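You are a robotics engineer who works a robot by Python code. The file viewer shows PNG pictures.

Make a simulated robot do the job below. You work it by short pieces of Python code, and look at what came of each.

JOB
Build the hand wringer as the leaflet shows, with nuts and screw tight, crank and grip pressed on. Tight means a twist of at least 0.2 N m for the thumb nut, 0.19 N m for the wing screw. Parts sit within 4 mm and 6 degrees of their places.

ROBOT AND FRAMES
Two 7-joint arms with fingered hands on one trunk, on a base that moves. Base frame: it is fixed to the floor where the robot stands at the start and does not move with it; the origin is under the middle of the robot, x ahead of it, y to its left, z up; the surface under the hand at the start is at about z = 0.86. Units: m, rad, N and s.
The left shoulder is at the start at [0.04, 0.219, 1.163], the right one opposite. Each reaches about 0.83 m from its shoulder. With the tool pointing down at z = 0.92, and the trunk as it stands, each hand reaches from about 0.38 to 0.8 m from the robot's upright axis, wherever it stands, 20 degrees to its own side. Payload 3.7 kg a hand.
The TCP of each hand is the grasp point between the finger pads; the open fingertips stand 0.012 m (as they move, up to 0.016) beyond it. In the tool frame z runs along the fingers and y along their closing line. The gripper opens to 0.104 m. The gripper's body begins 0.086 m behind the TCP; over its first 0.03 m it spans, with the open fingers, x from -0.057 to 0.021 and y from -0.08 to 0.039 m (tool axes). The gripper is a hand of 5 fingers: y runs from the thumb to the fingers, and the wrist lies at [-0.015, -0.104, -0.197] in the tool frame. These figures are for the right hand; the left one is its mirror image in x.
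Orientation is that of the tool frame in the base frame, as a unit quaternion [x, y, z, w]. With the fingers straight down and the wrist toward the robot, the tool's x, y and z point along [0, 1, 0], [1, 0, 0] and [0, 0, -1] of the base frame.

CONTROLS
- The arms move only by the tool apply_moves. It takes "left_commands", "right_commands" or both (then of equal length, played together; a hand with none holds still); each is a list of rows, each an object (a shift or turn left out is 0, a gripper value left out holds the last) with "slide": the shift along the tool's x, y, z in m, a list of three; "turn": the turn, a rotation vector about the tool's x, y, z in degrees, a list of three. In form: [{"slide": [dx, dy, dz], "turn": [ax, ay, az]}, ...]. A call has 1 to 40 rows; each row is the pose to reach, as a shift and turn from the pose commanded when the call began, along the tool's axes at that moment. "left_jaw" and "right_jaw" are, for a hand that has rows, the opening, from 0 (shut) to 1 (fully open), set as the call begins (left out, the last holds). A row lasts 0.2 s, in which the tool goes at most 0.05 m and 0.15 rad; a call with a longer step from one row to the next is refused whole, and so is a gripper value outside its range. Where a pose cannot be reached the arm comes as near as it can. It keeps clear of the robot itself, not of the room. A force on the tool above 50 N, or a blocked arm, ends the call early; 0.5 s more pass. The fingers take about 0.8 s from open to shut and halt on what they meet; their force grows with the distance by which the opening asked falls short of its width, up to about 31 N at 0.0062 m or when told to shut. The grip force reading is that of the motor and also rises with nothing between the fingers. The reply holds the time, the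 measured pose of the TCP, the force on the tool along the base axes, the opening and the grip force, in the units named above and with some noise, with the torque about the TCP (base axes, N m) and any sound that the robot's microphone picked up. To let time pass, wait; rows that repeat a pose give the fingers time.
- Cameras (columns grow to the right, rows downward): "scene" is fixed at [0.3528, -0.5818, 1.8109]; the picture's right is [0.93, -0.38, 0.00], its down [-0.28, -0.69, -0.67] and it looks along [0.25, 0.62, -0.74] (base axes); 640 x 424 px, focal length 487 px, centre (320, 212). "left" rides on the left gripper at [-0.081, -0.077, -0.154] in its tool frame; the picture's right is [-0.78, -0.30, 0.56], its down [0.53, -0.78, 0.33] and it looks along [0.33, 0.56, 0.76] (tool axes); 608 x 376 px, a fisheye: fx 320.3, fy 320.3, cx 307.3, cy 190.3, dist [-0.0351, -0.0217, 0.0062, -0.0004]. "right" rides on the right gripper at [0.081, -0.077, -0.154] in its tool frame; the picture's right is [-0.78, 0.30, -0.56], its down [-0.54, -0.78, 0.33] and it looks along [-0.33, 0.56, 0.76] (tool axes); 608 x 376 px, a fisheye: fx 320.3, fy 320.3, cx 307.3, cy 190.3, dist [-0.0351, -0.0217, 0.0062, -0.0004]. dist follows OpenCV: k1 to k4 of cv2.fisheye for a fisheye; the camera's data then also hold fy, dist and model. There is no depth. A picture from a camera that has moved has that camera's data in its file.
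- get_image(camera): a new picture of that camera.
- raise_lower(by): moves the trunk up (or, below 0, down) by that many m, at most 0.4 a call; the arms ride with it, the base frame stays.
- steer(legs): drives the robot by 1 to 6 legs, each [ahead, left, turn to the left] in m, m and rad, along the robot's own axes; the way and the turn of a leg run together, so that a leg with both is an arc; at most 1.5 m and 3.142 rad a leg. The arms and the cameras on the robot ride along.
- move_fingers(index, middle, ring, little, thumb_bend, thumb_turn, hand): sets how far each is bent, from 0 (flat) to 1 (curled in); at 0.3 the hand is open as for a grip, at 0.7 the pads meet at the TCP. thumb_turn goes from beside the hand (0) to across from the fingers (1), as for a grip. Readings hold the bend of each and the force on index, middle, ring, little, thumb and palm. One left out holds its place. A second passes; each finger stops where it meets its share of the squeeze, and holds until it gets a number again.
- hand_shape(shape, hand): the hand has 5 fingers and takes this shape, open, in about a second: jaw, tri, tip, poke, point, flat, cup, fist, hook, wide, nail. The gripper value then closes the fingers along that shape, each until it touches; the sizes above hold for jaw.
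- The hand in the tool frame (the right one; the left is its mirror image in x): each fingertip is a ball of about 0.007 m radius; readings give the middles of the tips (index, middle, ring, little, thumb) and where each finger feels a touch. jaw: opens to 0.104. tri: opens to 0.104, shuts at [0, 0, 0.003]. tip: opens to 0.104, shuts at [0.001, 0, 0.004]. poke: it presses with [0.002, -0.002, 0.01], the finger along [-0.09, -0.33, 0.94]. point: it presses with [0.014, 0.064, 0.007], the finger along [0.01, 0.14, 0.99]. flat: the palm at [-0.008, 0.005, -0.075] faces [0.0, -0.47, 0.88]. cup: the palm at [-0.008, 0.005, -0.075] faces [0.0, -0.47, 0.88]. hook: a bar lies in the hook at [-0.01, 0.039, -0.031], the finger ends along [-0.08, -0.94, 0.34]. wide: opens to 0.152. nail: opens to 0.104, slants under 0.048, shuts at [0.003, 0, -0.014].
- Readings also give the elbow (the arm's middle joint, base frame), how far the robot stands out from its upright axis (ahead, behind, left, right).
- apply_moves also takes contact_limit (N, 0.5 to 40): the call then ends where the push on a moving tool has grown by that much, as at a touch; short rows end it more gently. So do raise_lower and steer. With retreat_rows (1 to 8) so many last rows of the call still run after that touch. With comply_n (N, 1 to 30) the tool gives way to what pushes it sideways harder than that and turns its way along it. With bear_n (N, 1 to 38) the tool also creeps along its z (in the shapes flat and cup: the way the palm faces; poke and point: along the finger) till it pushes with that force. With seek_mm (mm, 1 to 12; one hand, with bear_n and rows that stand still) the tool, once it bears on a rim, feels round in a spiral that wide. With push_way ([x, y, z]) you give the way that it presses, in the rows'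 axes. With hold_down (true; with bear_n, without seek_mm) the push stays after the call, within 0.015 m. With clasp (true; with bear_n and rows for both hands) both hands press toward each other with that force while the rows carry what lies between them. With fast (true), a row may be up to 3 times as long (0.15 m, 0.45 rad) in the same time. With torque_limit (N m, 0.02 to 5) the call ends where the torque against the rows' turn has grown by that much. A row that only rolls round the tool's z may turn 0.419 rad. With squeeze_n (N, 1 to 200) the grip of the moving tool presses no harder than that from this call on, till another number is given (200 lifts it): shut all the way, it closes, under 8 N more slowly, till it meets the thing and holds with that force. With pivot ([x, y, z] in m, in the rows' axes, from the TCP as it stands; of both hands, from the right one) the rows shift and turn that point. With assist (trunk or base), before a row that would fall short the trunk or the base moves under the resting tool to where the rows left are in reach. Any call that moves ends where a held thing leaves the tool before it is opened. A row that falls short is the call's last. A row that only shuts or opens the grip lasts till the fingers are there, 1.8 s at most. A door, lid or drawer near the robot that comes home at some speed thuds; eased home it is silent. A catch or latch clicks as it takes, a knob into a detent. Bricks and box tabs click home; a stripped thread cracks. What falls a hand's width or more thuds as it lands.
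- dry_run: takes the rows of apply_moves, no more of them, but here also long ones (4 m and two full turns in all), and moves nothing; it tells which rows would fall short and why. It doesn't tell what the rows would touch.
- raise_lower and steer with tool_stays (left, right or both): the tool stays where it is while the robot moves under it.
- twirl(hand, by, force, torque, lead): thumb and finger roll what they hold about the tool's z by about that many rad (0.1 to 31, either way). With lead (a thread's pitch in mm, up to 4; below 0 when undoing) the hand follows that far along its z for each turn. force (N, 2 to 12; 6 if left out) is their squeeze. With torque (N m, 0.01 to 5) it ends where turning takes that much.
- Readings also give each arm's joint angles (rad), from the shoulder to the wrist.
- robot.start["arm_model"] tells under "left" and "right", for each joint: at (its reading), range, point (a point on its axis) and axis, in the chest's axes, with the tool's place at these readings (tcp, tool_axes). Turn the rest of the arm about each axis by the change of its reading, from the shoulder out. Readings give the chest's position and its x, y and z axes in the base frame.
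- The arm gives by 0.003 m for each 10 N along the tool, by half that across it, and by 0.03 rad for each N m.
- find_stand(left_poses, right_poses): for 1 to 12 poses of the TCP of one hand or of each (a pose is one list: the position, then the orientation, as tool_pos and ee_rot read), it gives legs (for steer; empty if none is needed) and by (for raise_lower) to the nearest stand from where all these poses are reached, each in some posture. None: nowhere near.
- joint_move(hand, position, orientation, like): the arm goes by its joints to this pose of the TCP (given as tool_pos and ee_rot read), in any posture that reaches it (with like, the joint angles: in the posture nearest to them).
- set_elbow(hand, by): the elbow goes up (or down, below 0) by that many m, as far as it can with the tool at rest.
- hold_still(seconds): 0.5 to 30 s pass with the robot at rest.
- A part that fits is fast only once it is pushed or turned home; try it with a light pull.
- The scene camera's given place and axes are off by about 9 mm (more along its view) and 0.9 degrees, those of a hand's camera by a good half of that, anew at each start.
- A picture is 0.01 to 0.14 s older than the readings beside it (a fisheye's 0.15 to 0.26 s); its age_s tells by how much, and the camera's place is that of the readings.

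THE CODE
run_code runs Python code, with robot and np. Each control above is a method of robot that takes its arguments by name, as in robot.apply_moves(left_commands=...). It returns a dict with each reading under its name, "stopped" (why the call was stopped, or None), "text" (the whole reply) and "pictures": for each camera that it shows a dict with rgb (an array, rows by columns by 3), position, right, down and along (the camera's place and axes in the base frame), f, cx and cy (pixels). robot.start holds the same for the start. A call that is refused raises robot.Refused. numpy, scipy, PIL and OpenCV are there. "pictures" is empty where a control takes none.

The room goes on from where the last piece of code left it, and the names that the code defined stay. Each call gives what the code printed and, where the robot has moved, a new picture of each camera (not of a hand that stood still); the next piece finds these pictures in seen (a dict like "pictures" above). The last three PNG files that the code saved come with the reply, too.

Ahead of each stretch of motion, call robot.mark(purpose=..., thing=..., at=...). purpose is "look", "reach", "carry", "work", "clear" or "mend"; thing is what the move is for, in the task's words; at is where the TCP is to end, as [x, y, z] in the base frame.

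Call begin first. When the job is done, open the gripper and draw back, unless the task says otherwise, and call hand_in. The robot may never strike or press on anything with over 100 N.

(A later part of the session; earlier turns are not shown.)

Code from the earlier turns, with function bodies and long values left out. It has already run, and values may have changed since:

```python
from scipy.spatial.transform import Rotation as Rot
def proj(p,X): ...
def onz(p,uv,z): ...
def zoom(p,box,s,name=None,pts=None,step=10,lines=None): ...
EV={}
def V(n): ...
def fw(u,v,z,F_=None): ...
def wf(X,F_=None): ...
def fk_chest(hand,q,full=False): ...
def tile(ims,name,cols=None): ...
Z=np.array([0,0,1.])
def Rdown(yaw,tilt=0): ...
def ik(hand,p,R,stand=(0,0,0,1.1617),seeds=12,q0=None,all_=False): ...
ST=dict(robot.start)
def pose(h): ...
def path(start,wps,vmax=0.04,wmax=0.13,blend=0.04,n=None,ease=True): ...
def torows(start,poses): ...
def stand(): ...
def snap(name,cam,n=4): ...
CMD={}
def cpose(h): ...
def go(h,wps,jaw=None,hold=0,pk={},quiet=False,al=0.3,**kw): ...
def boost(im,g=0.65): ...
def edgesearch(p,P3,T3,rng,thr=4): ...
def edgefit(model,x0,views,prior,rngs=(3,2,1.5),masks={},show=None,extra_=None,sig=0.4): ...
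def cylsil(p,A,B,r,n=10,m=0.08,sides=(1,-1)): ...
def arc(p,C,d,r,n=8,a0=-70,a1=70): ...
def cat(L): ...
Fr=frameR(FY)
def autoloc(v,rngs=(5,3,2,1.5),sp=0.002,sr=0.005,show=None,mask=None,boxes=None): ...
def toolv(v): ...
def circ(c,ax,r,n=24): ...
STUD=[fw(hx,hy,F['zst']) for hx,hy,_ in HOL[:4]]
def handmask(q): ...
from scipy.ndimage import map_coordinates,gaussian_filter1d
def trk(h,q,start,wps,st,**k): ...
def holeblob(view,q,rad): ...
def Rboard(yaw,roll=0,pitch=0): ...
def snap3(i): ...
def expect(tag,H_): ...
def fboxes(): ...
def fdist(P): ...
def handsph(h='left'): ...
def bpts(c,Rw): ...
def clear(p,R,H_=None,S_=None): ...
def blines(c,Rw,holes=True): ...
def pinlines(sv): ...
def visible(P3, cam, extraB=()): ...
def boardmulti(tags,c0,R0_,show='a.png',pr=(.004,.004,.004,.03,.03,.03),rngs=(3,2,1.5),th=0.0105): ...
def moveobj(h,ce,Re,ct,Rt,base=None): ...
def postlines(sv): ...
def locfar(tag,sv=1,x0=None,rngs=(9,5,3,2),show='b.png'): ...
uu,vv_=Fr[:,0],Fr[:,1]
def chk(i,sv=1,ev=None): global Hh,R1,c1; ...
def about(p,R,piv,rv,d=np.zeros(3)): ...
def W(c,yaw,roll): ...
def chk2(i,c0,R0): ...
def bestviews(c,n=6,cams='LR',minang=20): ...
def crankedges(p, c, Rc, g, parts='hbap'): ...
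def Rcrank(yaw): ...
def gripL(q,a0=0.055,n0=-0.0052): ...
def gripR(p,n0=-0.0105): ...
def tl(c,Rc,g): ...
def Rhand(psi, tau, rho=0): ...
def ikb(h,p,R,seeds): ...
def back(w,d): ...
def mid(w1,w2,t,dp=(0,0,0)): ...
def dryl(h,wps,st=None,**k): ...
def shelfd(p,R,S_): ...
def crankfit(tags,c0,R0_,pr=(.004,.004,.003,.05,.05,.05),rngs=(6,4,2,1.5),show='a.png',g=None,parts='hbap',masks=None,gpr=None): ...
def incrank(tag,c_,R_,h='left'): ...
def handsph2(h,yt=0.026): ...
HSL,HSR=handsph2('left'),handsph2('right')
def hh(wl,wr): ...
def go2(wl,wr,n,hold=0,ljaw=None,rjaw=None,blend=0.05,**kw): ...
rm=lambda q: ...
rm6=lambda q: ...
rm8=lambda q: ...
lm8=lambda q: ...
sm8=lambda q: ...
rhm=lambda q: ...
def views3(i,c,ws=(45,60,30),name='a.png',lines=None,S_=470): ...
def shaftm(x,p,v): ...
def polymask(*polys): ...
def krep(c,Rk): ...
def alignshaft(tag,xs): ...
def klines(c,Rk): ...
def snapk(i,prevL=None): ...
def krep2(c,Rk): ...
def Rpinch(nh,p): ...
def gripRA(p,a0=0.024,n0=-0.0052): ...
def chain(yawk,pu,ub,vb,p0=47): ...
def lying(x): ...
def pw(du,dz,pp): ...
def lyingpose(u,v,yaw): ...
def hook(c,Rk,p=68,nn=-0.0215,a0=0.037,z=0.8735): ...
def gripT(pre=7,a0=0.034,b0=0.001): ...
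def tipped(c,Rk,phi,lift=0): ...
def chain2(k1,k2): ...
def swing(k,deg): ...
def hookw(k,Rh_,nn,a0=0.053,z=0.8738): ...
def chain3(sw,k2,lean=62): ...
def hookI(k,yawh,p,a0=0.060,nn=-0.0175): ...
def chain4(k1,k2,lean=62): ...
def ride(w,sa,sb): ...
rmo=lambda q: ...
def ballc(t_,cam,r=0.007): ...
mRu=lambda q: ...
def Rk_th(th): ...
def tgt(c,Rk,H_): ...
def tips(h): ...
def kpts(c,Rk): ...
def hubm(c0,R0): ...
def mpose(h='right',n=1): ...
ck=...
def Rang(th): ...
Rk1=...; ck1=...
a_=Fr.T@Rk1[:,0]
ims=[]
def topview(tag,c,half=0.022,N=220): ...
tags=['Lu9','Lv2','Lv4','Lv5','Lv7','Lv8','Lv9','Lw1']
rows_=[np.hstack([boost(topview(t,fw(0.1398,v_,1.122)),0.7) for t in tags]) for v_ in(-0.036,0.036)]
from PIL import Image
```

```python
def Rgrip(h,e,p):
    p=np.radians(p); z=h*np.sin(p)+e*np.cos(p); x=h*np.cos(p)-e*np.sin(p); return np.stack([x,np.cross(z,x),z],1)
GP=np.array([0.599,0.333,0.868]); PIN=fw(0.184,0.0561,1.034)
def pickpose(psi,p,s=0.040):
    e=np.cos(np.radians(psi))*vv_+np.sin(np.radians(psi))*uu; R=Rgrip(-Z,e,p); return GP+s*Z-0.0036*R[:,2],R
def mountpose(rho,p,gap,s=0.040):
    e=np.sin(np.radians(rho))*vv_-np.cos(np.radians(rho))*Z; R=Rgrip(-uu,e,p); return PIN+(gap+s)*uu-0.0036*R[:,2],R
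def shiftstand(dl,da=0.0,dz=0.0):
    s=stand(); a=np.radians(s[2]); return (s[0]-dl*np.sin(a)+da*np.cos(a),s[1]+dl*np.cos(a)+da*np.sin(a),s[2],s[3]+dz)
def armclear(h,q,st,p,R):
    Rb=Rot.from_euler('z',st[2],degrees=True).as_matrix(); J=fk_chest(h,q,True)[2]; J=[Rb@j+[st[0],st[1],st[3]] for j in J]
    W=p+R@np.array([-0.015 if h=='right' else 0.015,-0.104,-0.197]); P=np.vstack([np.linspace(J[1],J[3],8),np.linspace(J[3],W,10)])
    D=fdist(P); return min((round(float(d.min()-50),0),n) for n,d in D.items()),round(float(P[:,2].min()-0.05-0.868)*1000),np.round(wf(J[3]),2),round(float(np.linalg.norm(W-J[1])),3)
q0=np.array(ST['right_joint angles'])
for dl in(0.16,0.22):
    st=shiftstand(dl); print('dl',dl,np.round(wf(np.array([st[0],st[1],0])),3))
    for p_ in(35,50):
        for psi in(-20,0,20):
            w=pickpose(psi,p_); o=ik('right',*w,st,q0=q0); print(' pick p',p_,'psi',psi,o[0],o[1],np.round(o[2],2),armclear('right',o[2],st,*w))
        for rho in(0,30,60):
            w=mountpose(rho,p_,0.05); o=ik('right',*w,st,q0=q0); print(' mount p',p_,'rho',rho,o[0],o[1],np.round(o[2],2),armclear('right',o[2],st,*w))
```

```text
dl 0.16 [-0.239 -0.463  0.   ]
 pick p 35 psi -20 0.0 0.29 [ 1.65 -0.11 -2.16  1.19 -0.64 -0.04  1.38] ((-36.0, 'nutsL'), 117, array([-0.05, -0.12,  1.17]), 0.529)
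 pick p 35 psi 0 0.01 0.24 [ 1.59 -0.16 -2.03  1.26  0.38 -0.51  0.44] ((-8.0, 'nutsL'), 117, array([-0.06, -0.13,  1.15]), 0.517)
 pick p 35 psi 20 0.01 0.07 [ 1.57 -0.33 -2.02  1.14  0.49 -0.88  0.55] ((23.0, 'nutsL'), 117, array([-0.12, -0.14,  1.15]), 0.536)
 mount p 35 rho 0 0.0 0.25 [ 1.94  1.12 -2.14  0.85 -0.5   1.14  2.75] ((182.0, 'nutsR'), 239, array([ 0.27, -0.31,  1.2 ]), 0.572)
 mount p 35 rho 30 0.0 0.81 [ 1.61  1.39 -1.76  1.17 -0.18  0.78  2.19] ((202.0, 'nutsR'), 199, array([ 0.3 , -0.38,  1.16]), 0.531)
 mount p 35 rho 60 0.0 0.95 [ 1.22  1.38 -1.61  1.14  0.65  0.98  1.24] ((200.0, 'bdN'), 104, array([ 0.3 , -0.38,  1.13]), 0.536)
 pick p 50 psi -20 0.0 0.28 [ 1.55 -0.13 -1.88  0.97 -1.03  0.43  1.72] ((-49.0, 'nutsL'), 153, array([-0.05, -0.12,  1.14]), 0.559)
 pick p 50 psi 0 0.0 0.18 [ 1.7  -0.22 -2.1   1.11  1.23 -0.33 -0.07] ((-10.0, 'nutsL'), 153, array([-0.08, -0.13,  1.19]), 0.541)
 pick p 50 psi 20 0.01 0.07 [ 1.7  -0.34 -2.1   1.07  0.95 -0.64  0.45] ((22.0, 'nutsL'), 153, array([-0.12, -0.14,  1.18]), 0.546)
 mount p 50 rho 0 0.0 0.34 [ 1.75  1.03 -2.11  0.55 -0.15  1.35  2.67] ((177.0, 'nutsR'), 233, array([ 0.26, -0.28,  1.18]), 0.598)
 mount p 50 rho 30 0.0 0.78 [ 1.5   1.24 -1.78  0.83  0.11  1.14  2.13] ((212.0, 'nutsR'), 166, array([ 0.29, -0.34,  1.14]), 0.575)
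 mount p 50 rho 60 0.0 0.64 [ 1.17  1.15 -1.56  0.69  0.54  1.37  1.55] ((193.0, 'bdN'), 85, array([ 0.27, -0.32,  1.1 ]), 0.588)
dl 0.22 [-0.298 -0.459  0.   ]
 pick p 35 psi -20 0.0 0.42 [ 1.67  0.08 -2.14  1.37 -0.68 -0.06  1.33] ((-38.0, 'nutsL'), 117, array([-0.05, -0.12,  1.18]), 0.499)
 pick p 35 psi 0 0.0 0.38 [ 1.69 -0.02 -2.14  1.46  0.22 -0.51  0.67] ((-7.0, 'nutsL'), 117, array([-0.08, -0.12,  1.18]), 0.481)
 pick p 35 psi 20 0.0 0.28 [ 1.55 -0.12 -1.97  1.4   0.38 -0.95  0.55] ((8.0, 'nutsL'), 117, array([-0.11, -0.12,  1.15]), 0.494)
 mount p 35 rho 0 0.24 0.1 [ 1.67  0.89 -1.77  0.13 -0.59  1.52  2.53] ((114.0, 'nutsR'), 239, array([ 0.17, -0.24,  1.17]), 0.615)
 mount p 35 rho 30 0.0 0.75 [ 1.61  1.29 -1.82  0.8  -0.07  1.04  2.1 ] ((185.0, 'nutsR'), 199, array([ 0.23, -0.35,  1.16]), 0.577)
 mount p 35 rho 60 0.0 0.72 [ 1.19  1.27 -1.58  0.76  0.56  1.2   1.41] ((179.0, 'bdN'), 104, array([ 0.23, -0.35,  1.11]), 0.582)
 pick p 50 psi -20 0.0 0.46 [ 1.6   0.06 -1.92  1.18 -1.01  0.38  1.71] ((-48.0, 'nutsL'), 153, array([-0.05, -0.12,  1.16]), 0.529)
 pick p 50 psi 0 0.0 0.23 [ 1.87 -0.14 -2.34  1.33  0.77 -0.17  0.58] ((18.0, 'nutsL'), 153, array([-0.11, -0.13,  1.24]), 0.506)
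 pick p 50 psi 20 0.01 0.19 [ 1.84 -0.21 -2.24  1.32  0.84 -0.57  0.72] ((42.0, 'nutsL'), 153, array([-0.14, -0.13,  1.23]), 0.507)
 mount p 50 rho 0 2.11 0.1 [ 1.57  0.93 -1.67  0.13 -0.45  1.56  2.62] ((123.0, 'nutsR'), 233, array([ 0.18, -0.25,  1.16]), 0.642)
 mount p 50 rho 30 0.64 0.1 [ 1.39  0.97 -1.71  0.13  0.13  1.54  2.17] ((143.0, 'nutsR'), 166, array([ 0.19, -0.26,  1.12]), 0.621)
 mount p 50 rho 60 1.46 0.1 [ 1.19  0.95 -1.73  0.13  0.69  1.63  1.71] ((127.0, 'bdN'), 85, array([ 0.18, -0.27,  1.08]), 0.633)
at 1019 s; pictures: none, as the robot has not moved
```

```python
PS,PP=20,35
st0=stand(); st2=shiftstand(0.33)
wpick=pickpose(PS,PP); Rpk=wpick[1]
wcar=(fw(0.08,0.0,1.20),Rpk)
sr=cpose('right'); sl=pose('left'); CMD['left']=sl
wr=[(sr[0]+0.05*uu+0.01*Z,sr[1]),mid(sr,wcar,0.55,tuple(0.11*uu+0.07*Z-0.01*vv_)),wcar]
wl=[(sl[0]+0.07*Z,sl[1]),(fw(-0.2,-0.05,1.21),Rdown(19)),(fw(-0.46,-0.09,1.13),Rdown(30))]
n=26
PL=path(sl,wl,n=n,blend=0.06); PR=path(sr,wr,n=n,blend=0.06)
K=kpts(ck1,Rk1); K=np.vstack([K,np.linspace(PIN,PIN+0.039*uu,5)])
for a,b in list(zip(PL,PR))[::2]:
    A=b[0]+HSR[:,:3]@b[1].T; dk=(np.linalg.norm(A[:,None]-K[None],axis=2)-HSR[:,3][:,None]).min()
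    print(np.round(wf(a[0]),2),np.round(wf(b[0]),2),hh(a,b)[0],'crank %.0f'%(dk*1000),clear(*b,S_=HSR)[:30],clear(*a,S_=HSL)[:30])
print(robot.dry_run(left_commands=torows(sl,PL),right_commands=torows(sr,PR))['text'][:400])
q,e,wo,els=trk('right',q0,sr,wr,st0,n=n,blend=0.06); print(np.round(q,2),e,wo,np.round(wf(els[-1]),2))
wc2=ride(wcar,st0,st2); wpg=(wpick[0]-0.055*Rpk[:,2]+0.01*Z,Rpk)
wps=[(fw(-0.37,0.02,1.14),Rpk),wpg,wpick]
for w_ in path(wc2,wps,blend=0.08)[::2]:
    o=ik('right',*w_,st2,q0=q); q=o[2]; print(np.round(wf(w_[0]),2),o[0],o[1],np.round(q,2),armclear('right',q,st2,*w_),clear(*w_,S_=HSR)[:30])
```

```text
[ 0.08 -0.    1.13] [ 0.22 -0.    0.98] 171.3 crank 28 hand [(31.1, 'shaft', 0), (56. hand [(16.0, 'top', 5), (27.5,
[ 0.07 -0.    1.18] [ 0.25 -0.    1.01] 207.6 crank 34 hand [(60.8, 'shaft', 5), (80. hand [(43.4, 'wing', 5), (60.4
[ 0.03 -0.01  1.19] [ 0.25 -0.01  1.03] 227.7 crank 34 hand [(73.1, 'shaft', 5), (80. hand [(40.8, 'wing', 5), (73.2
[-0.02 -0.02  1.2 ] [ 0.25 -0.01  1.06] 254.7 crank 41 hand [(76.4, 'postR', 0), (78. hand [(44.5, 'wing', 5), (77.5
[-0.07 -0.03  1.2 ] [ 0.25 -0.01  1.09] 288.5 crank 63 hand [(69.3, 'nutsR', 0), (72. hand [(55.8, 'wing', 0), (81.4
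[-0.12 -0.04  1.2 ] [ 0.25 -0.01  1.12] 327.2 crank 89 hand [(65.3, 'nutsR', 0), (71. hand [(70.4, 'nutsL', 5), (85.
[-0.17 -0.04  1.21] [ 0.24 -0.01  1.14] 351.7 crank 113 hand [(63.1, 'nutsR', 0), (73. hand [(73.4, 'nutsL', 0), (88.
[-0.22 -0.05  1.2 ] [ 0.23 -0.01  1.16] 363.4 crank 127 hand [(60.3, 'nutsR', 0), (73. hand [(85.2, 'nutsL', 0), (99.
[-0.26 -0.06  1.19] [ 0.21 -0.01  1.18] 366.0 crank 138 hand [(56.1, 'nutsR', 0), (71. hand [(113.1, 'nutsL', 0), (12
[-0.31 -0.07  1.18] [ 0.18 -0.01  1.18] 364.3 crank 141 hand [(54.9, 'nutsR', 0), (69. hand [(151.7, 'nutsL', 0), (15
[-0.36 -0.07  1.16] [ 0.14 -0.    1.19] 364.1 crank 145 hand [(52.2, 'nutsR', 14), (67 hand [(196.1, 'nutsL', 0), (20
[-0.41 -0.08  1.15] [ 0.11 -0.    1.19] 367.3 crank 153 hand [(59.5, 'nutsR', 14), (69 hand [(241.7, 'nutsL', 34), (2
[-0.45 -0.09  1.13] [ 0.09 -0.    1.2 ] 373.1 crank 165 hand [(53.0, 'wing', 0), (68.8 hand [(262.2, 'nutsL', 34), (2
every row is in reach
left fingertips at the last pose, as now bent (base frame): [[0.409, 0.299, 1.121], [0.4, 0.315, 1.121], [0.374, 0.318, 1.18], [0.367, 0.327, 1.187], [0.379, 0.292, 1.122]]
right fingertips at the last pose, as now bent (base frame): [[0.649, -0.158, 1.191], [0.659, -0.159, 1.205], [0.619, -0.185, 1.253], [0.621, -0.186, 1.267], [0.653, -0.201, 1.199]]
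[ 2.1   0.91 -1.54  2.18 -1.92  1.06  3.  ] 0 (np.float64(0.0), array([ 2.16,  0.98, -1.61,  2.15, -1.82,  0.98,  3.  ])) [ 0.39 -0.28  1.26]
[-0.27  0.02  1.19] 0.0 0.0 [ 1.84  0.82 -1.27  2.19 -2.03  1.24  3.  ] ((156.0, 'nutsL'), 239, array([ 0.05, -0.22,  1.22]), 0.315) hand [(103.6, 'nutsL', 14), (1
[-0.34  0.02  1.15] 0.0 0.0 [ 1.49  0.5  -1.02  2.19 -2.32  1.54  3.  ] ((72.0, 'nutsL'), 228, array([-0.03, -0.15,  1.15]), 0.315) hand [(147.3, 'nutsL', 15), (1
[-0.38  0.03  1.1 ] 0.0 0.0 [ 1.33  0.35 -1.07  2.15 -2.56  1.56  3.  ] ((39.0, 'nutsL'), 177, array([-0.07, -0.14,  1.09]), 0.326) hand [(186.2, 'nutsL', 32), (1
[-0.41  0.05  1.04] 0.0 0.0 [ 1.18  0.3  -1.17  2.07 -2.76  1.46  3.  ] ((26.0, 'bdN'), 130, array([-0.09, -0.14,  1.05]), 0.347) hand [(181.7, 'nutsL', 32), (1
[-0.43  0.07  0.98] 0.58 0.0 [ 1.1   0.27 -1.25  1.94 -2.86  1.31  3.  ] ((18.0, 'bdN'), 103, array([-0.1 , -0.15,  1.02]), 0.378) hand [(191.3, 'nutsL', 32), (1
[-0.43  0.11  0.92] 1.31 0.0 [ 1.08  0.27 -1.32  1.74 -2.86  1.09  3.  ] ((6.0, 'bdN'), 98, array([-0.1 , -0.16,  1.02]), 0.421) hand [(187.0, 'postL', 32), (1
at 1019 s; pictures: scene
```

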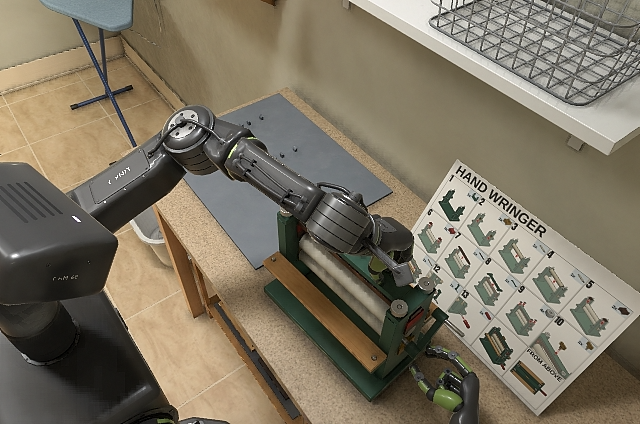

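```python
PL_=38
def lpose(base,psi=90,p=PL_,hT=0.023):
    e=np.cos(np.radians(psi))*vv_+np.sin(np.radians(psi))*uu; R=Rgrip(-Z,e,p); return base+hT*Z-0.0036*R[:,2],R
def rtop(base,az,hT=0.050,lean=0):
    # az: azimuth of right tool x from -u toward -v
    x=-np.cos(np.radians(az))*uu-np.sin(np.radians(az))*vv_; R=Rgrip(-Z,-x,90-lean); return base+hT*Z-0.0036*R[:,2],R
HB=fw(0.02,-0.05,1.175)
for psi in(80,90,100):
    for az in(60,75,90):
        print(psi,az,hh(lpose(HB,psi),rtop(HB,az)),end=' | ')
    print()
wl_=lpose(GP,85); print('low',np.round(np.sort((wl_[0]+HSL[:,:3]@wl_[1].T)[:,2]-HSL[:,3]-0.868)[:5]*1000,1))
ql=np.array(ST['left_joint angles']); st0=stand()
lpg=(wl_[0]-0.06*wl_[1][:,2]+0.012*Z,wl_[1])
wl=[(sl[0]+0.07*Z,sl[1]),mid((fw(-0.25,0.02,1.21),sl[1]),(fw(-0.25,0.02,1.21),wl_[1]),0.3),mid((fw(-0.45,0.08,1.08),sl[1]),(fw(-0.45,0.08,1.08),wl_[1]),0.8),lpg]
q=ql
for w_ in path(sl,wl+[wl_],blend=0.08)[::2]:
    o=ik('left',*w_,st0,q0=q); q=o[2]; print(np.round(wf(w_[0]),2),o[0],o[1],np.round(q,2),armclear('left',q,st0,*w_),clear(*w_,S_=HSL)[:30],shelfd(*w_) if False else '')
print(dryl('left',wl+[wl_],blend=0.08))
for hb in(fw(0.02,-0.05,1.175),fw(0.08,-0.05,1.16),fw(0.06,-0.12,1.10)):
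    for psi in(75,90):
        w_=lpose(hb,psi); o=ik('left',*w_,st0,q0=q); print('L',np.round(wf(hb),2),psi,o[0],o[1],np.round(o[2],2),armclear('left',o[2],st0,*w_),clear(*w_,S_=HSL)[:30])
    for az in(75,90,105):
        w_=rtop(hb,az); o=ik('right',*w_,st0,q0=np.array([1.7,1.36,-1.98,1.78,-1.2,0.73,2.26])); print('R',az,o[0],o[1],np.round(o[2],2),armclear('right',o[2],st0,*w_))
```

```text
80 60 (np.float64(0.7), 2, 6) | 80 75 (np.float64(2.5), 3, 6) | 80 90 (np.float64(5.4), 3, 6) | 
90 60 (np.float64(2.9), 3, 6) | 90 75 (np.float64(3.8), 3, 6) | 90 90 (np.float64(2.2), 17, 1) | 
100 60 (np.float64(2.8), 3, 6) | 100 75 (np.float64(4.7), 17, 1) | 100 90 (np.float64(-1.9), 17, 1) | 
low [ 8.7 11.5 16.4 17.5 18.9]
[ 0.08 -0.    1.14] 0.0 0.31 [ 2.02 -0.09 -1.52  1.32  1.35 -1.61  1.46] ((151.0, 'nutsL'), 240, array([-0.23, -0.14,  1.3 ]), 0.508) hand [(24.3, 'top', 5), (30.3, 
[0.04 0.   1.19] 0.0 0.36 [ 2.08  0.03 -1.46  1.37  1.4  -1.64  1.41] ((179.0, 'nutsL'), 240, array([-0.26, -0.15,  1.31]), 0.498) hand [(40.5, 'wing', 5), (69.8 
[-0.03  0.01  1.2 ] 0.0 0.38 [ 2.06  0.28 -1.42  1.59  1.41 -1.63  1.41] ((192.0, 'nutsL'), 240, array([-0.34, -0.14,  1.31]), 0.455) hand [(45.9, 'wing', 14), (77. 
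[-0.11  0.01  1.2 ] 0.0 0.41 [ 2.03  0.54 -1.38  1.75  1.44 -1.6   1.35] ((210.0, 'nutsL'), 240, array([-0.42, -0.16,  1.29]), 0.422) hand [(66.8, 'nutsL', 5), (82. 
[-0.19  0.02  1.21] 0.0 0.45 [ 2.    0.79 -1.33  1.82  1.48 -1.55  1.22] ((236.0, 'nutsL'), 240, array([-0.49, -0.19,  1.26]), 0.406) hand [(78.3, 'nutsL', 0), (93. 
[-0.26  0.03  1.19] 0.0 0.55 [ 1.94  1.01 -1.3   1.83  1.53 -1.46  1.06] ((261.0, 'nutsL'), 240, array([-0.54, -0.23,  1.23]), 0.404) hand [(113.9, 'nutsL', 0), (12 
[-0.33  0.04  1.16] 0.0 0.72 [ 1.81  1.22 -1.3   1.79  1.62 -1.26  0.87] ((289.0, 'nutsL'), 240, array([-0.58, -0.28,  1.19]), 0.414) hand [(163.3, 'nutsL', 0), (17 
[-0.39  0.06  1.12] 0.0 0.87 [ 1.67  1.35 -1.33  1.65  1.8  -1.06  0.61] ((335.0, 'nutsL'), 240, array([-0.59, -0.32,  1.17]), 0.444) hand [(226.0, 'nutsL', 0), (22 
[-0.44  0.08  1.07] 0.0 0.78 [ 1.5   1.39 -1.35  1.46  2.08 -0.92  0.31] ((345.0, 'bdN'), 239, array([-0.6 , -0.32,  1.16]), 0.483) hand [(278.7, 'postL', 14), (2 
[-0.46  0.1   1.  ] 0.0 0.5 [ 1.28  1.33 -1.33  1.26  2.36 -0.82 -0.  ] ((345.0, 'bdN'), 198, array([-0.59, -0.31,  1.14]), 0.516) hand [(299.6, 'bdF', 0), (300. 
[-0.45  0.11  0.93] 0.0 0.3 [ 1.07  1.22 -1.27  1.12  2.56 -0.77 -0.22] ((342.0, 'bdN'), 117, array([-0.58, -0.29,  1.1 ]), 0.538) hand [(282.9, 'base', 14), (29 
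[-0.43  0.12  0.89] 0.0 0.29 [ 1.01  1.18 -1.28  1.16  2.58 -0.66 -0.25] ((341.0, 'bdN'), 85, array([-0.57, -0.28,  1.09]), 0.532) hand [(250.6, 'base', 14), (26 
(23, 'every row is in reach')
L [ 0.02 -0.05  1.18] 75 0.0 0.36 [ 1.85  0.45 -1.28  2.15  1.01 -1.44  2.4 ] ((163.0, 'nutsL'), 240, array([-0.39, -0.13,  1.25]), 0.326) hand [(46.2, 'wing', 5), (76.9
L [ 0.02 -0.05  1.18] 90 0.0 0.42 [ 1.71  0.54 -1.16  2.1   1.11 -1.22  2.04] ((149.0, 'nutsL'), 240, array([-0.42, -0.13,  1.2 ]), 0.34) hand [(45.6, 'wing', 5), (76.8
R 75 0.0 0.28 [ 2.26  0.62 -1.69  1.51 -0.76  1.29  2.72] ((232.0, 'nutsR'), 239, array([ 0.33, -0.25,  1.33]), 0.471)
R 90 0.0 0.55 [ 2.18  0.57 -1.63  1.39 -0.67  1.43  2.45] ((220.0, 'nutsR'), 239, array([ 0.31, -0.23,  1.32]), 0.494)
R 105 0.0 0.41 [ 2.12  0.49 -1.58  1.26 -0.62  1.59  2.2 ] ((206.0, 'nutsR'), 239, array([ 0.29, -0.21,  1.31]), 0.517)
L [ 0.08 -0.05  1.16] 75 0.01 0.39 [ 2.08  0.28 -1.56  2.03  1.02 -1.25  2.61] ((168.0, 'nutsL'), 240, array([-0.34, -0.15,  1.31]), 0.357) hand [(45.9, 'wing', 6), (61.9
L [ 0.08 -0.05  1.16] 90 0.01 0.51 [ 1.99  0.4  -1.53  2.    1.08 -0.98  2.29] ((147.0, 'nutsL'), 240, array([-0.38, -0.14,  1.28]), 0.364) hand [(37.1, 'wing', 41), (61.
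R 75 0.0 0.38 [ 2.23  0.77 -1.7   1.55 -0.77  1.35  2.62] ((230.0, 'nutsR'), 239, array([ 0.36, -0.27,  1.3 ]), 0.464)
R 90 0.0 0.52 [ 2.16  0.71 -1.65  1.43 -0.68  1.49  2.36] ((221.0, 'nutsR'), 239, array([ 0.35, -0.25,  1.3 ]), 0.487)
R 105 0.0 0.36 [ 2.11  0.63 -1.6   1.3  -0.62  1.65  2.12] ((209.0, 'nutsR'), 239, array([ 0.33, -0.23,  1.29]), 0.51)
L [ 0.06 -0.12  1.1 ] 75 4.8 0.0 [ 2.97 -0.21 -2.54  2.29  2.86  0.45  1.52] ((196.0, 'nutsL'), 240, array([-0.21, -0.36,  1.46]), 0.28) hand [(65.2, 'top', 6), (68.1,
L [ 0.06 -0.12  1.1 ] 90 0.0 0.19 [ 1.9   0.42 -1.55  2.32  0.85 -1.16  2.56] ((141.0, 'nutsL'), 240, array([-0.39, -0.13,  1.25]), 0.282) hand [(57.6, 'top', 7), (59.0,
R 75 0.0 0.19 [ 2.24  0.92 -1.73  1.97 -0.85  1.15  2.81] ((193.0, 'nutsR'), 239, array([ 0.4 , -0.3 ,  1.28]), 0.372)
R 90 0.0 0.49 [ 2.16  0.87 -1.67  1.87 -0.73  1.26  2.52] ((185.0, 'nutsR'), 239, array([ 0.39, -0.28,  1.28]), 0.396)
R 105 0.0 0.61 [ 2.09  0.81 -1.63  1.77 -0.65  1.4   2.26] ((177.0, 'nutsR'), 239, array([ 0.37, -0.26,  1.27]), 0.418)
at 1019 s; pictures: scene
```

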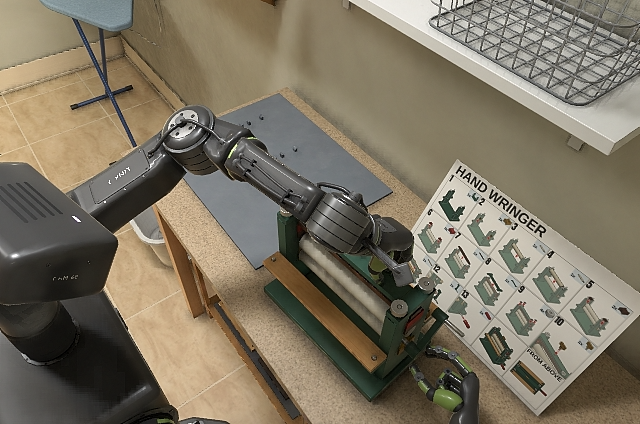

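```python
def hmodel(h,half,tipshape=False):
    S_=(HSR if h=='right' else HSL).copy(); d=(0.026-half)
    for i,k in((0,1),(1,.7),(2,.4),(3,.1),(5,1),(6,.7),(7,.4),(8,.1)): S_[i,1]-=d*k
    for i,k in((14,1),(15,.75),(16,.45),(17,.2)): S_[i,1]+=d*k
    # fill in between joints
    ex=[(S_[a]+S_[a+1])/2 for a in(0,1,2,5,6,7,14,15)]
    return np.vstack([S_,ex])
def hh2(wl,wr,hl=0.0195,hr=0.024):
    SL,SR=hmodel('left',hl),hmodel('right',hr)
    A=wl[0]+SL[:,:3]@wl[1].T; B=wr[0]+SR[:,:3]@wr[1].T; D=np.linalg.norm(A[:,None]-B[None],axis=2)-SL[:,3][:,None]-SR[:,3][None]
    i,j=np.unravel_index(D.argmin(),D.shape); return float(round(D.min()*1000,1)),int(i),int(j)
for pL,hL in((38,0.023),(38,0.021),(33,0.026),(30,0.028),(45,0.019)):
    w_=lpose(GP,90,pL,hL); print('pL',pL,hL,'mat',np.round((np.min((w_[0]+HSL[:,:3]@w_[1].T)[:,2]-HSL[:,3])-0.868)*1000,1),[ (az,hh2(lpose(HB,90,pL,hL),rtop(HB,az,0.052))) for az in(35,50,65,75,85,95)])
```

```text
pL 38 0.023 mat 8.7 [(35, (-1.8, 1, 5)), (50, (-1.6, 43, 5)), (65, (0.1, 44, 6)), (75, (2.9, 3, 46)), (85, (4.4, 17, 1)), (95, (0.2, 17, 1))]
pL 38 0.021 mat 6.7 [(35, (-0.1, 43, 5)), (50, (-0.8, 43, 5)), (65, (0.9, 44, 6)), (75, (3.8, 3, 46)), (85, (5.0, 17, 1)), (95, (0.9, 17, 1))]
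pL 33 0.026 mat 8.5 [(35, (-3.8, 1, 5)), (50, (-1.7, 1, 5)), (65, (1.4, 43, 5)), (75, (4.3, 44, 6)), (85, (6.0, 17, 1)), (95, (2.2, 17, 1))]
pL 30 0.028 mat 6.8 [(35, (-4.9, 1, 5)), (50, (-3.0, 1, 5)), (65, (1.3, 43, 5)), (75, (4.7, 43, 5)), (85, (7.0, 17, 1)), (95, (3.4, 17, 1))]
pL 45 0.019 mat 5.4 [(35, (-3.1, 3, 43)), (50, (-3.4, 44, 6)), (65, (-2.8, 3, 46)), (75, (0.2, 3, 46)), (85, (2.5, 17, 1)), (95, (-2.3, 17, 1))]
at 1019 s; pictures: none, as the robot has not moved
```

```python
PL_,HL_=35,0.0245
wl_=lpose(GP,88,PL_,HL_); lpg=(wl_[0]-0.058*wl_[1][:,2]+0.012*Z,wl_[1])
sl=pose('left'); CMD['left']=sl
wl=[(sl[0]+0.075*Z,sl[1]),mid((fw(-0.25,0.02,1.21),sl[1]),(fw(-0.25,0.02,1.21),wl_[1]),0.3),mid((fw(-0.47,0.09,1.07),sl[1]),(fw(-0.47,0.09,1.07),wl_[1]),0.85),lpg]
print(dryl('left',wl,blend=0.08))
robot.mark(purpose='reach',thing='red grip',at=wl_[0].tolist())
r=go('left',wl,jaw=0.42,hold=3,pk=dict(blend=0.08),al=1)
snap('Lw2','left'); snap('Sw2','scene',6); EV['Sw2']=EV['Sf1'].copy(); EV['Lw2']=np.zeros(6); autoloc('Lw2',rngs=(4,3,2,1.5),mask=handmask,sp=0.002,sr=0.004)
def glines(b,ax=Z,L=0.062,r_=0.0118): return circ(b,ax,r_,16)+circ(b+L*ax,ax,r_,16)
ims=[]
for n,w_ in(('Lw2',80),('Sw2',25)):
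    vv=dict(V(n)); q=proj(vv,(GP+0.03*Z)[None])[0]; ims.append(zoom(vv,(q[0]-w_,q[1]-w_,q[0]+w_,q[1]+w_),700/2/w_,lines=glines(GP)))
tile(ims,'a.png')
```

```text
(22, 'every row is in reach')
  >> left_mean force: [-0.3, -0.08, -0.06] | right_mean force: [0.13, -0.84, 0.2] | right_touch: [[0.0131, 0.0208, 0.0119], -, -, -, -] | left joints allow a turn about the tool's z of: [0.524, -1.745]
left t 1024.4 p [0.5857, 0.3788, 0.9357] F [0.3, -0.1, 0.6] M [0.03, -0.01, 0.0] w 0.0443 ff [0.0, 0.0, 0.0, 0.1, 0.1, 0.0] q [1.054, 1.148, -1.164, 0.962, 2.55, -0.944, -0.269]
  err mm [ 4.8 -1.3 -4.1] deg [ 0.02  0.05 -0.07]
Lw2 n 36 EV mm [  0.2 -10.5   0. ] deg [ 0.03 -0.01  0.03] med px 0.25
at 1024 s; pictures: scene, left, a.png
```

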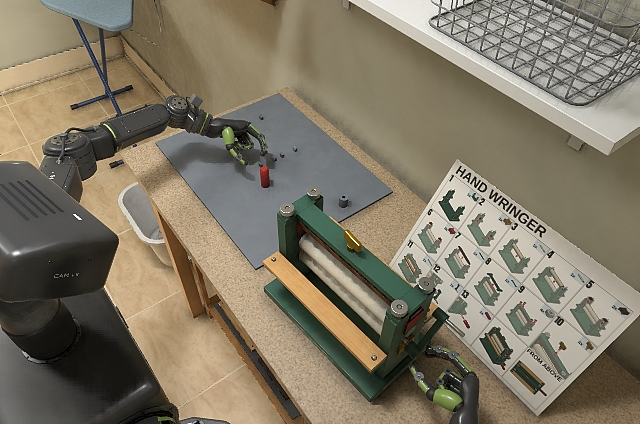

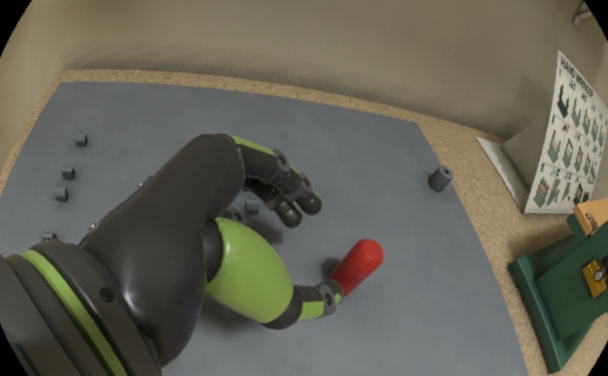

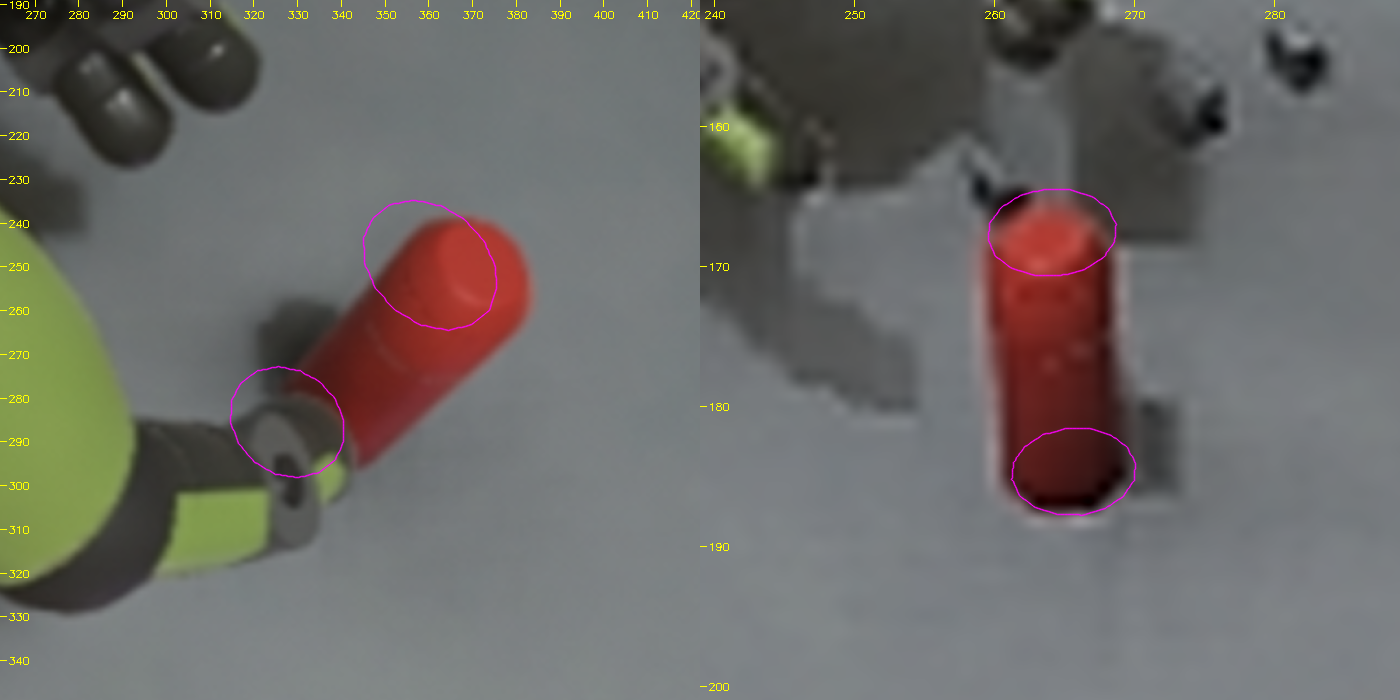

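```python
EV['Lw2']=np.zeros(6)
ims=[]
for n,box,s in(('Lw2',(210,170,400,320),5),('Sw2',(220,105,310,195),8)):
    vv=dict(V(n)); vv['rgb']=boost(vv['rgb'],0.7); ims.append(zoom(vv,box,s,lines=glines(GP)))
tile(ims,'a.png')
for px in((252,209),(234,217)):
    P=onz(V('Lw2'),px,0.872); print('L',px,np.round(wf(P)-wf(GP),3))
for px in((261,165.5),(276,160),(282,156),(295,150),(261,118),(250,140)):
    P=onz(V('Sw2'),px,0.872); print('S',px,np.round(wf(P)-wf(GP),3))
A=wl_[0]+HSL[:,:3]@wl_[1].T
for i in np.argsort(A[:,2]-HSL[:,3])[:9]: print(i,np.round((wf(A[i])-wf(GP))*1000),HSL[i,3]*1000)
```

```text
L (252, 209) [-0.061  0.081  0.004]
L (234, 217) [-0.078  0.073  0.004]
S (261, 165.5) [-0.064  0.034  0.004]
S (276, 160) [-0.055  0.079  0.004]
S (282, 156) [-0.057  0.102  0.004]
S (295, 150) [-0.052  0.146  0.004]
S (261, 118) [-0.233  0.162  0.004]
S (250, 140) [-0.171  0.075  0.004]
41 [-70.  16.  18.] 9.0
5 [-6. 26. 17.] 7.0
40 [-70.   2.  25.] 8.0
14 [  0. -27.  25.] 7.0
6 [-19.  34.  26.] 8.0
11 [-87.  22.  30.] 11.0
38 [-51.  18.  28.] 9.0
0 [ 5. 26. 32.] 7.0
37 [-56.   2.  33.] 8.0
at 1024 s; pictures: a.png
```

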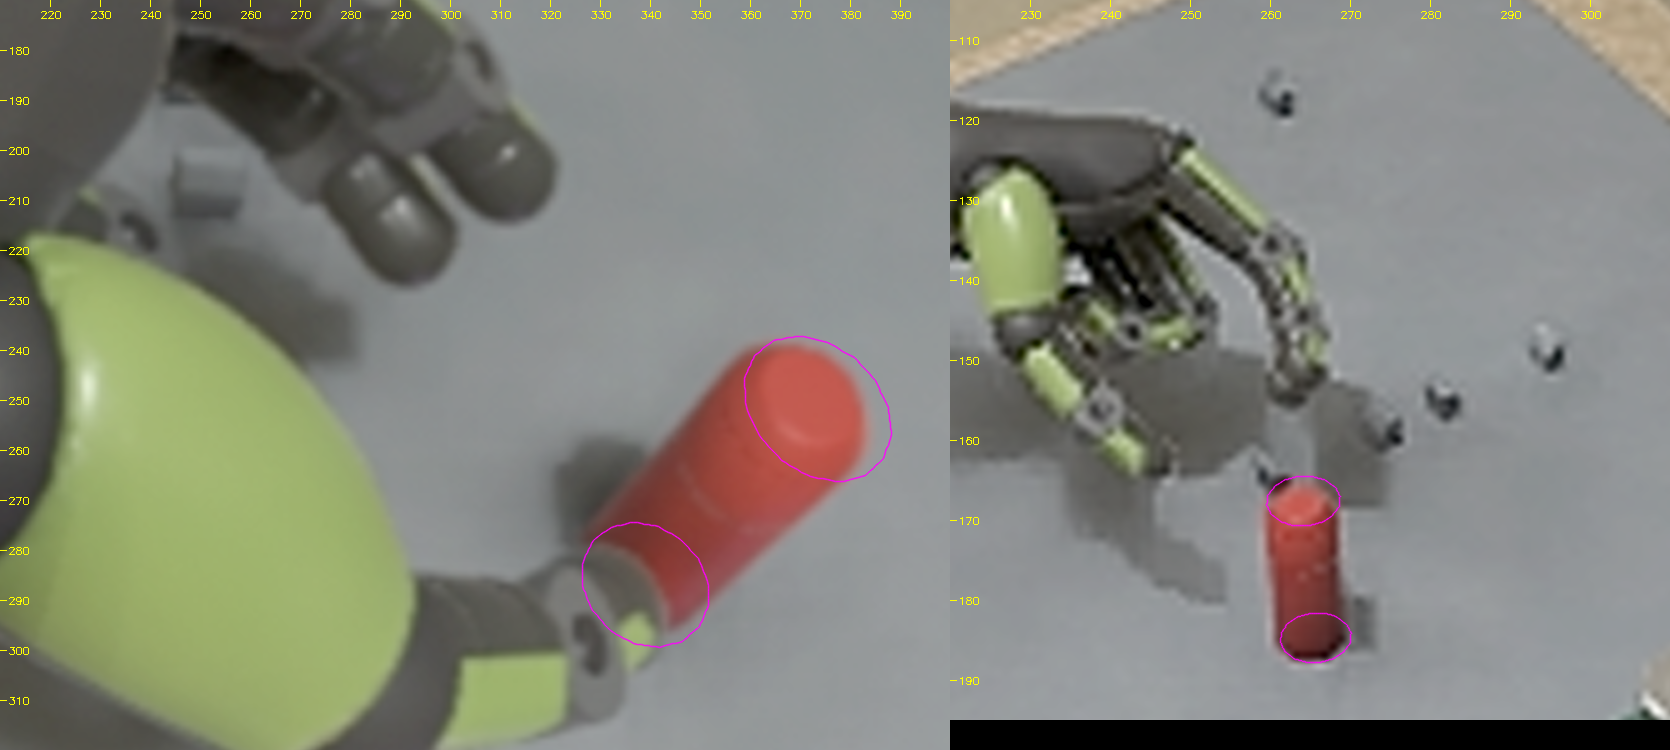

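```python
def gm0(x,p,v):
    b=np.array([x[0],x[1],0.868]); E=cylsil(p,b+(0.02 if v[0]=='L' else 0.006)*Z,b+0.05*Z,x[2],10)
    E.append(arc(p,b+x[3]*Z,Z,x[4],10,120,240)); E.append(arc(p,b+x[3]*Z,Z,x[4],10,-80,80))
    if v[0]=='S': E.append(arc(p,b+0.0005*Z,Z,x[2]-0.001,6,-50,50))
    return cat(E)
xg=edgefit(gm0,[GP[0]-0.001,GP[1]+0.001,0.0118,0.061,0.0085],['Lw2','Sw2'],[.003,.003,.001,.003,.002],rngs=(3,2,1.5),show='a.png')
print(np.round(xg,4))
xg1=edgefit(gm0,xg,['Lw2'],[.003,.003,.0003,.0005,.001],rngs=(2,1.5)); print(np.round(xg1,4))
```

```text
n {'Lw2': 21, 'Sw2': 35} med res px 0.19
[0.5993 0.3335 0.0129 0.0617 0.0081]
n {'Lw2': 29} med res px 0.16
[0.6007 0.3338 0.0119 0.0617 0.0083]
at 1024 s; pictures: a.png
```

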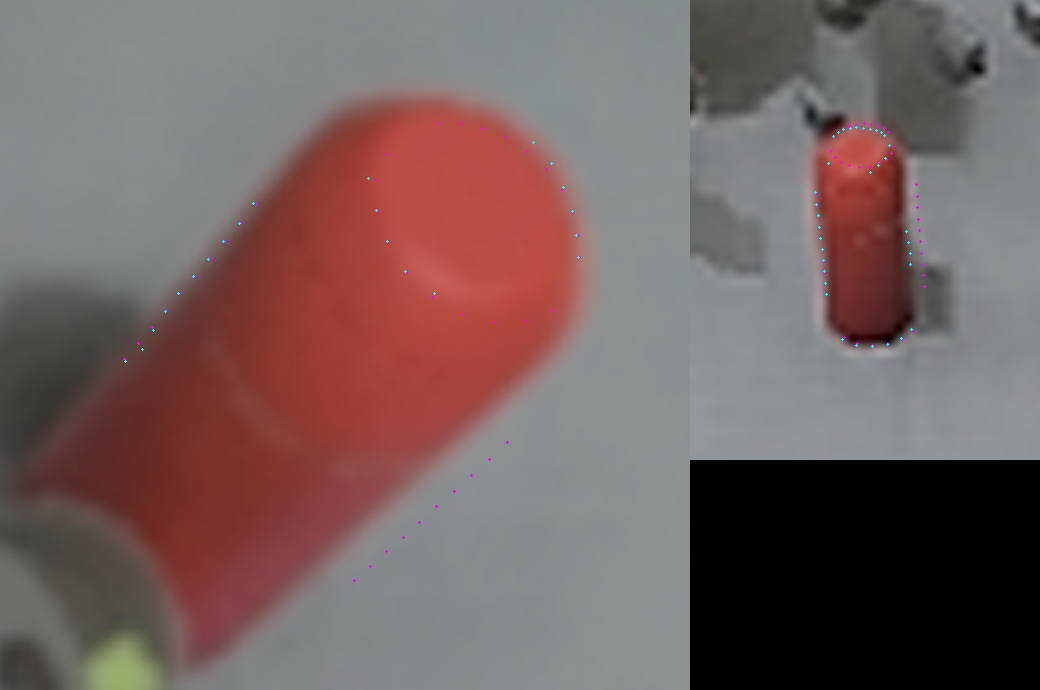

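```python
GP2=np.array([xg1[0],xg1[1],0.868]); pv,Rv=toolv('Lw2'); print(np.round((pv-pose('left')[0])*1000,1))
GPr=GP2-(pv-pose('left')[0])
wl_=lpose(GPr,81,PL_,HL_)
w1=(wl_[0]-0.03*wl_[1][:,2]+0.002*Z,wl_[1])
print(dryl('left',[w1,wl_],n=8,blend=0.015))
robot.mark(purpose='reach',thing='red grip',at=wl_[0].tolist())
r=go('left',[w1,wl_],jaw=0.39,hold=3,pk=dict(n=8,blend=0.015),al=0,contact_limit=2.5)
snap('Lw3','left'); snap('Sw3','scene',6); EV['Sw3']=EV['Sf1'].copy(); EV['Lw3']=np.zeros(6)
xg2=edgefit(gm0,xg1,['Lw3'],[.003,.003,.0003,.0005,.001],rngs=(4,3,2,1.5),show='b.png',masks={'Lw3':lambda q:q[:,1]<245}); print(np.round(xg2,4))
pv,Rv=toolv('Lw3'); Tp=pv+np.array(ST['left_fingertips'])[[0,1,4]]@Rv.T; e=Rv[:,2]*[1,1,0]; e/=np.linalg.norm(e)
print('tips fwd/side/up',np.round((Tp-np.r_[xg2[:2],0.868])@np.stack([e,np.cross(Z,e),Z],1)*1000,1).tolist())
```

```text
[0.8 1.1 1.4]
(8, 'every row is in reach')
  >> left_mean force: [0.09, 0.06, 0.07] | right_mean force: [0.57, -1.31, 0.44] | right_touch: [[0.0123, 0.0215, 0.0123], -, -, -, -] | left joints allow a turn about the tool's z of: [0.873, -2.094]
left t 1027.7 p [0.5958, 0.3356, 0.8931] F [-0.2, -0.5, -0.4] M [0.02, 0.01, 0.01] w 0.0407 ff [0.1, 0.0, 0.1, 0.1, 0.0, 0.0] q [0.848, 1.189, -1.089, 1.248, 2.494, -0.59, -0.154]
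  err mm [-2.7  0.3 -0.1] deg [ 0.1   0.19 -0.02]
n {'Lw3': 31} med res px 0.31
[0.6002 0.3363 0.012  0.0617 0.0082]
tips fwd/side/up [[7.2, 24.8, 30.3], [-2.8, 25.3, 16.4], [1.4, -30.9, 24.6]]
at 1028 s; pictures: scene, left, b.png
```

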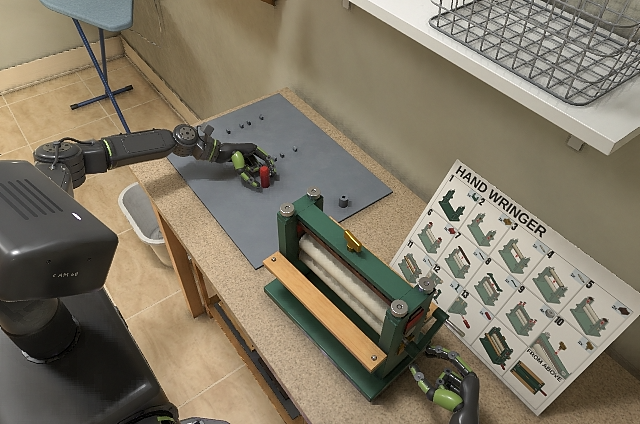

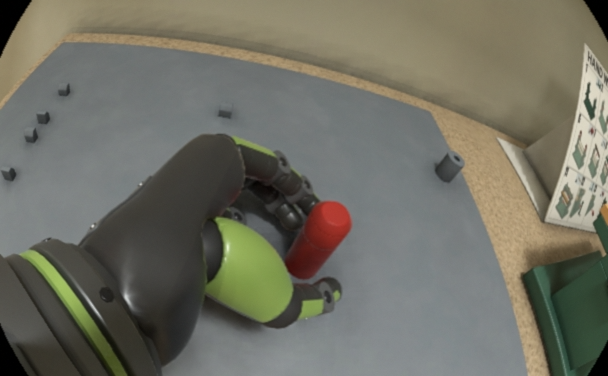

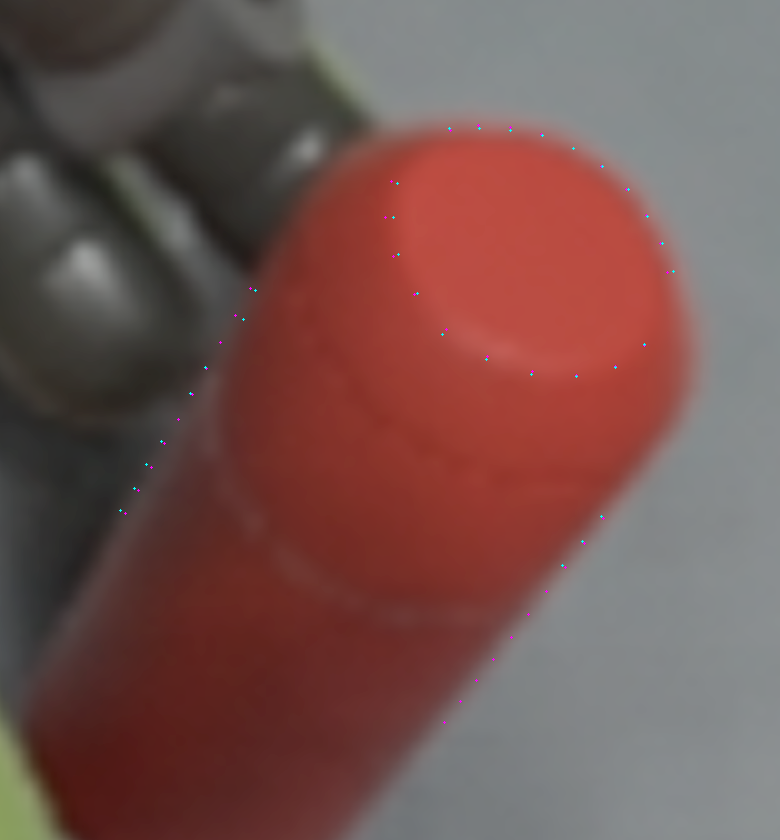

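```python
b=np.r_[xg2[:2],0.868]; vv=dict(V('Lw3')); vv['rgb']=boost(vv['rgb'],0.7)
L_=sum([circ(b+z*Z,Z,0.012,24) for z in(0.001,0.040,0.052)],[])
tile([zoom(vv,(275,190,365,290),8),zoom(vv,(275,190,365,290),8,lines=L_)],'a.png')
# silhouette radius against height
p=V('Lw3'); out=[]
for z in np.arange(0.004,0.062,0.004):
    rr=[]
    for s in(1,-1):
        r0=0.012 if z<0.054 else 0.011
        P3,T3=cylsil(p,b+(z-0.0005)*Z,b+(z+0.0005)*Z,r0,1,0.5,(s,))[0]; q,n,ok=edgesearch(p,P3,T3,3,thr=2)
        P4,_=cylsil(p,b+(z-0.0005)*Z,b+(z+0.0005)*Z,r0+0.001,1,0.5,(s,))[0]; d=(proj(p,P4)-proj(p,P3))[0]@n[0]
        rr.append(round(float(r0*1000+((q-proj(p,P3))[0]@n[0])/d),1) if ok[0] else None)
    out.append((round(z*1000),rr))
print(out)
for pL,hL in((35,0.0215),(32,0.023),(30,0.025)):
  for hR in(0.048,0.045):
    w_=lpose(GP,90,pL,hL); print('pL',pL,hL,hR,'mat',np.round((np.min((w_[0]+HSL[:,:3]@w_[1].T)[:,2]-HSL[:,3])-0.868)*1000,1),[ (az,hh2(lpose(HB,90,pL,hL),rtop(HB,az,hR))) for az in(75,80,85,90)])
```

```text
[(4, [11.6, None]), (8, [11.5, 12.3]), (12, [11.6, 12.2]), (16, [11.7, 12.2]), (20, [11.7, 12.3]), (24, [11.7, 12.4]), (28, [11.7, 12.3]), (32, [11.7, None]), (36, [11.8, 12.1]), (40, [11.8, 12.1]), (44, [11.8, 11.5]), (48, [11.9, 11.8]), (52, [12.0, 12.0]), (56, [12.0, 11.7]), (60, [11.5, 12.2])]
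pL 35 0.0215 0.048 mat 6.4 [(75, (3.7, 44, 6)), (80, (5.6, 3, 46)), (85, (5.2, 17, 1)), (90, (3.0, 17, 1))]
pL 35 0.0215 0.045 mat 6.4 [(75, (3.0, 3, 46)), (80, (4.6, 3, 46)), (85, (4.5, 17, 1)), (90, (2.3, 17, 1))]
pL 32 0.023 0.048 mat 4.2 [(75, (4.5, 44, 6)), (80, (6.5, 44, 6)), (85, (6.3, 17, 1)), (90, (4.2, 17, 1))]
pL 32 0.023 0.045 mat 4.2 [(75, (3.9, 44, 6)), (80, (5.9, 44, 6)), (85, (5.5, 17, 1)), (90, (3.4, 17, 1))]
pL 30 0.025 0.048 mat 3.8 [(75, (4.6, 43, 5)), (80, (6.6, 43, 5)), (85, (6.7, 17, 1)), (90, (4.7, 17, 1))]
pL 30 0.025 0.045 mat 3.8 [(75, (4.3, 44, 6)), (80, (6.2, 44, 6)), (85, (6.0, 17, 1)), (90, (3.9, 17, 1))]
at 1028 s; pictures: a.png
```

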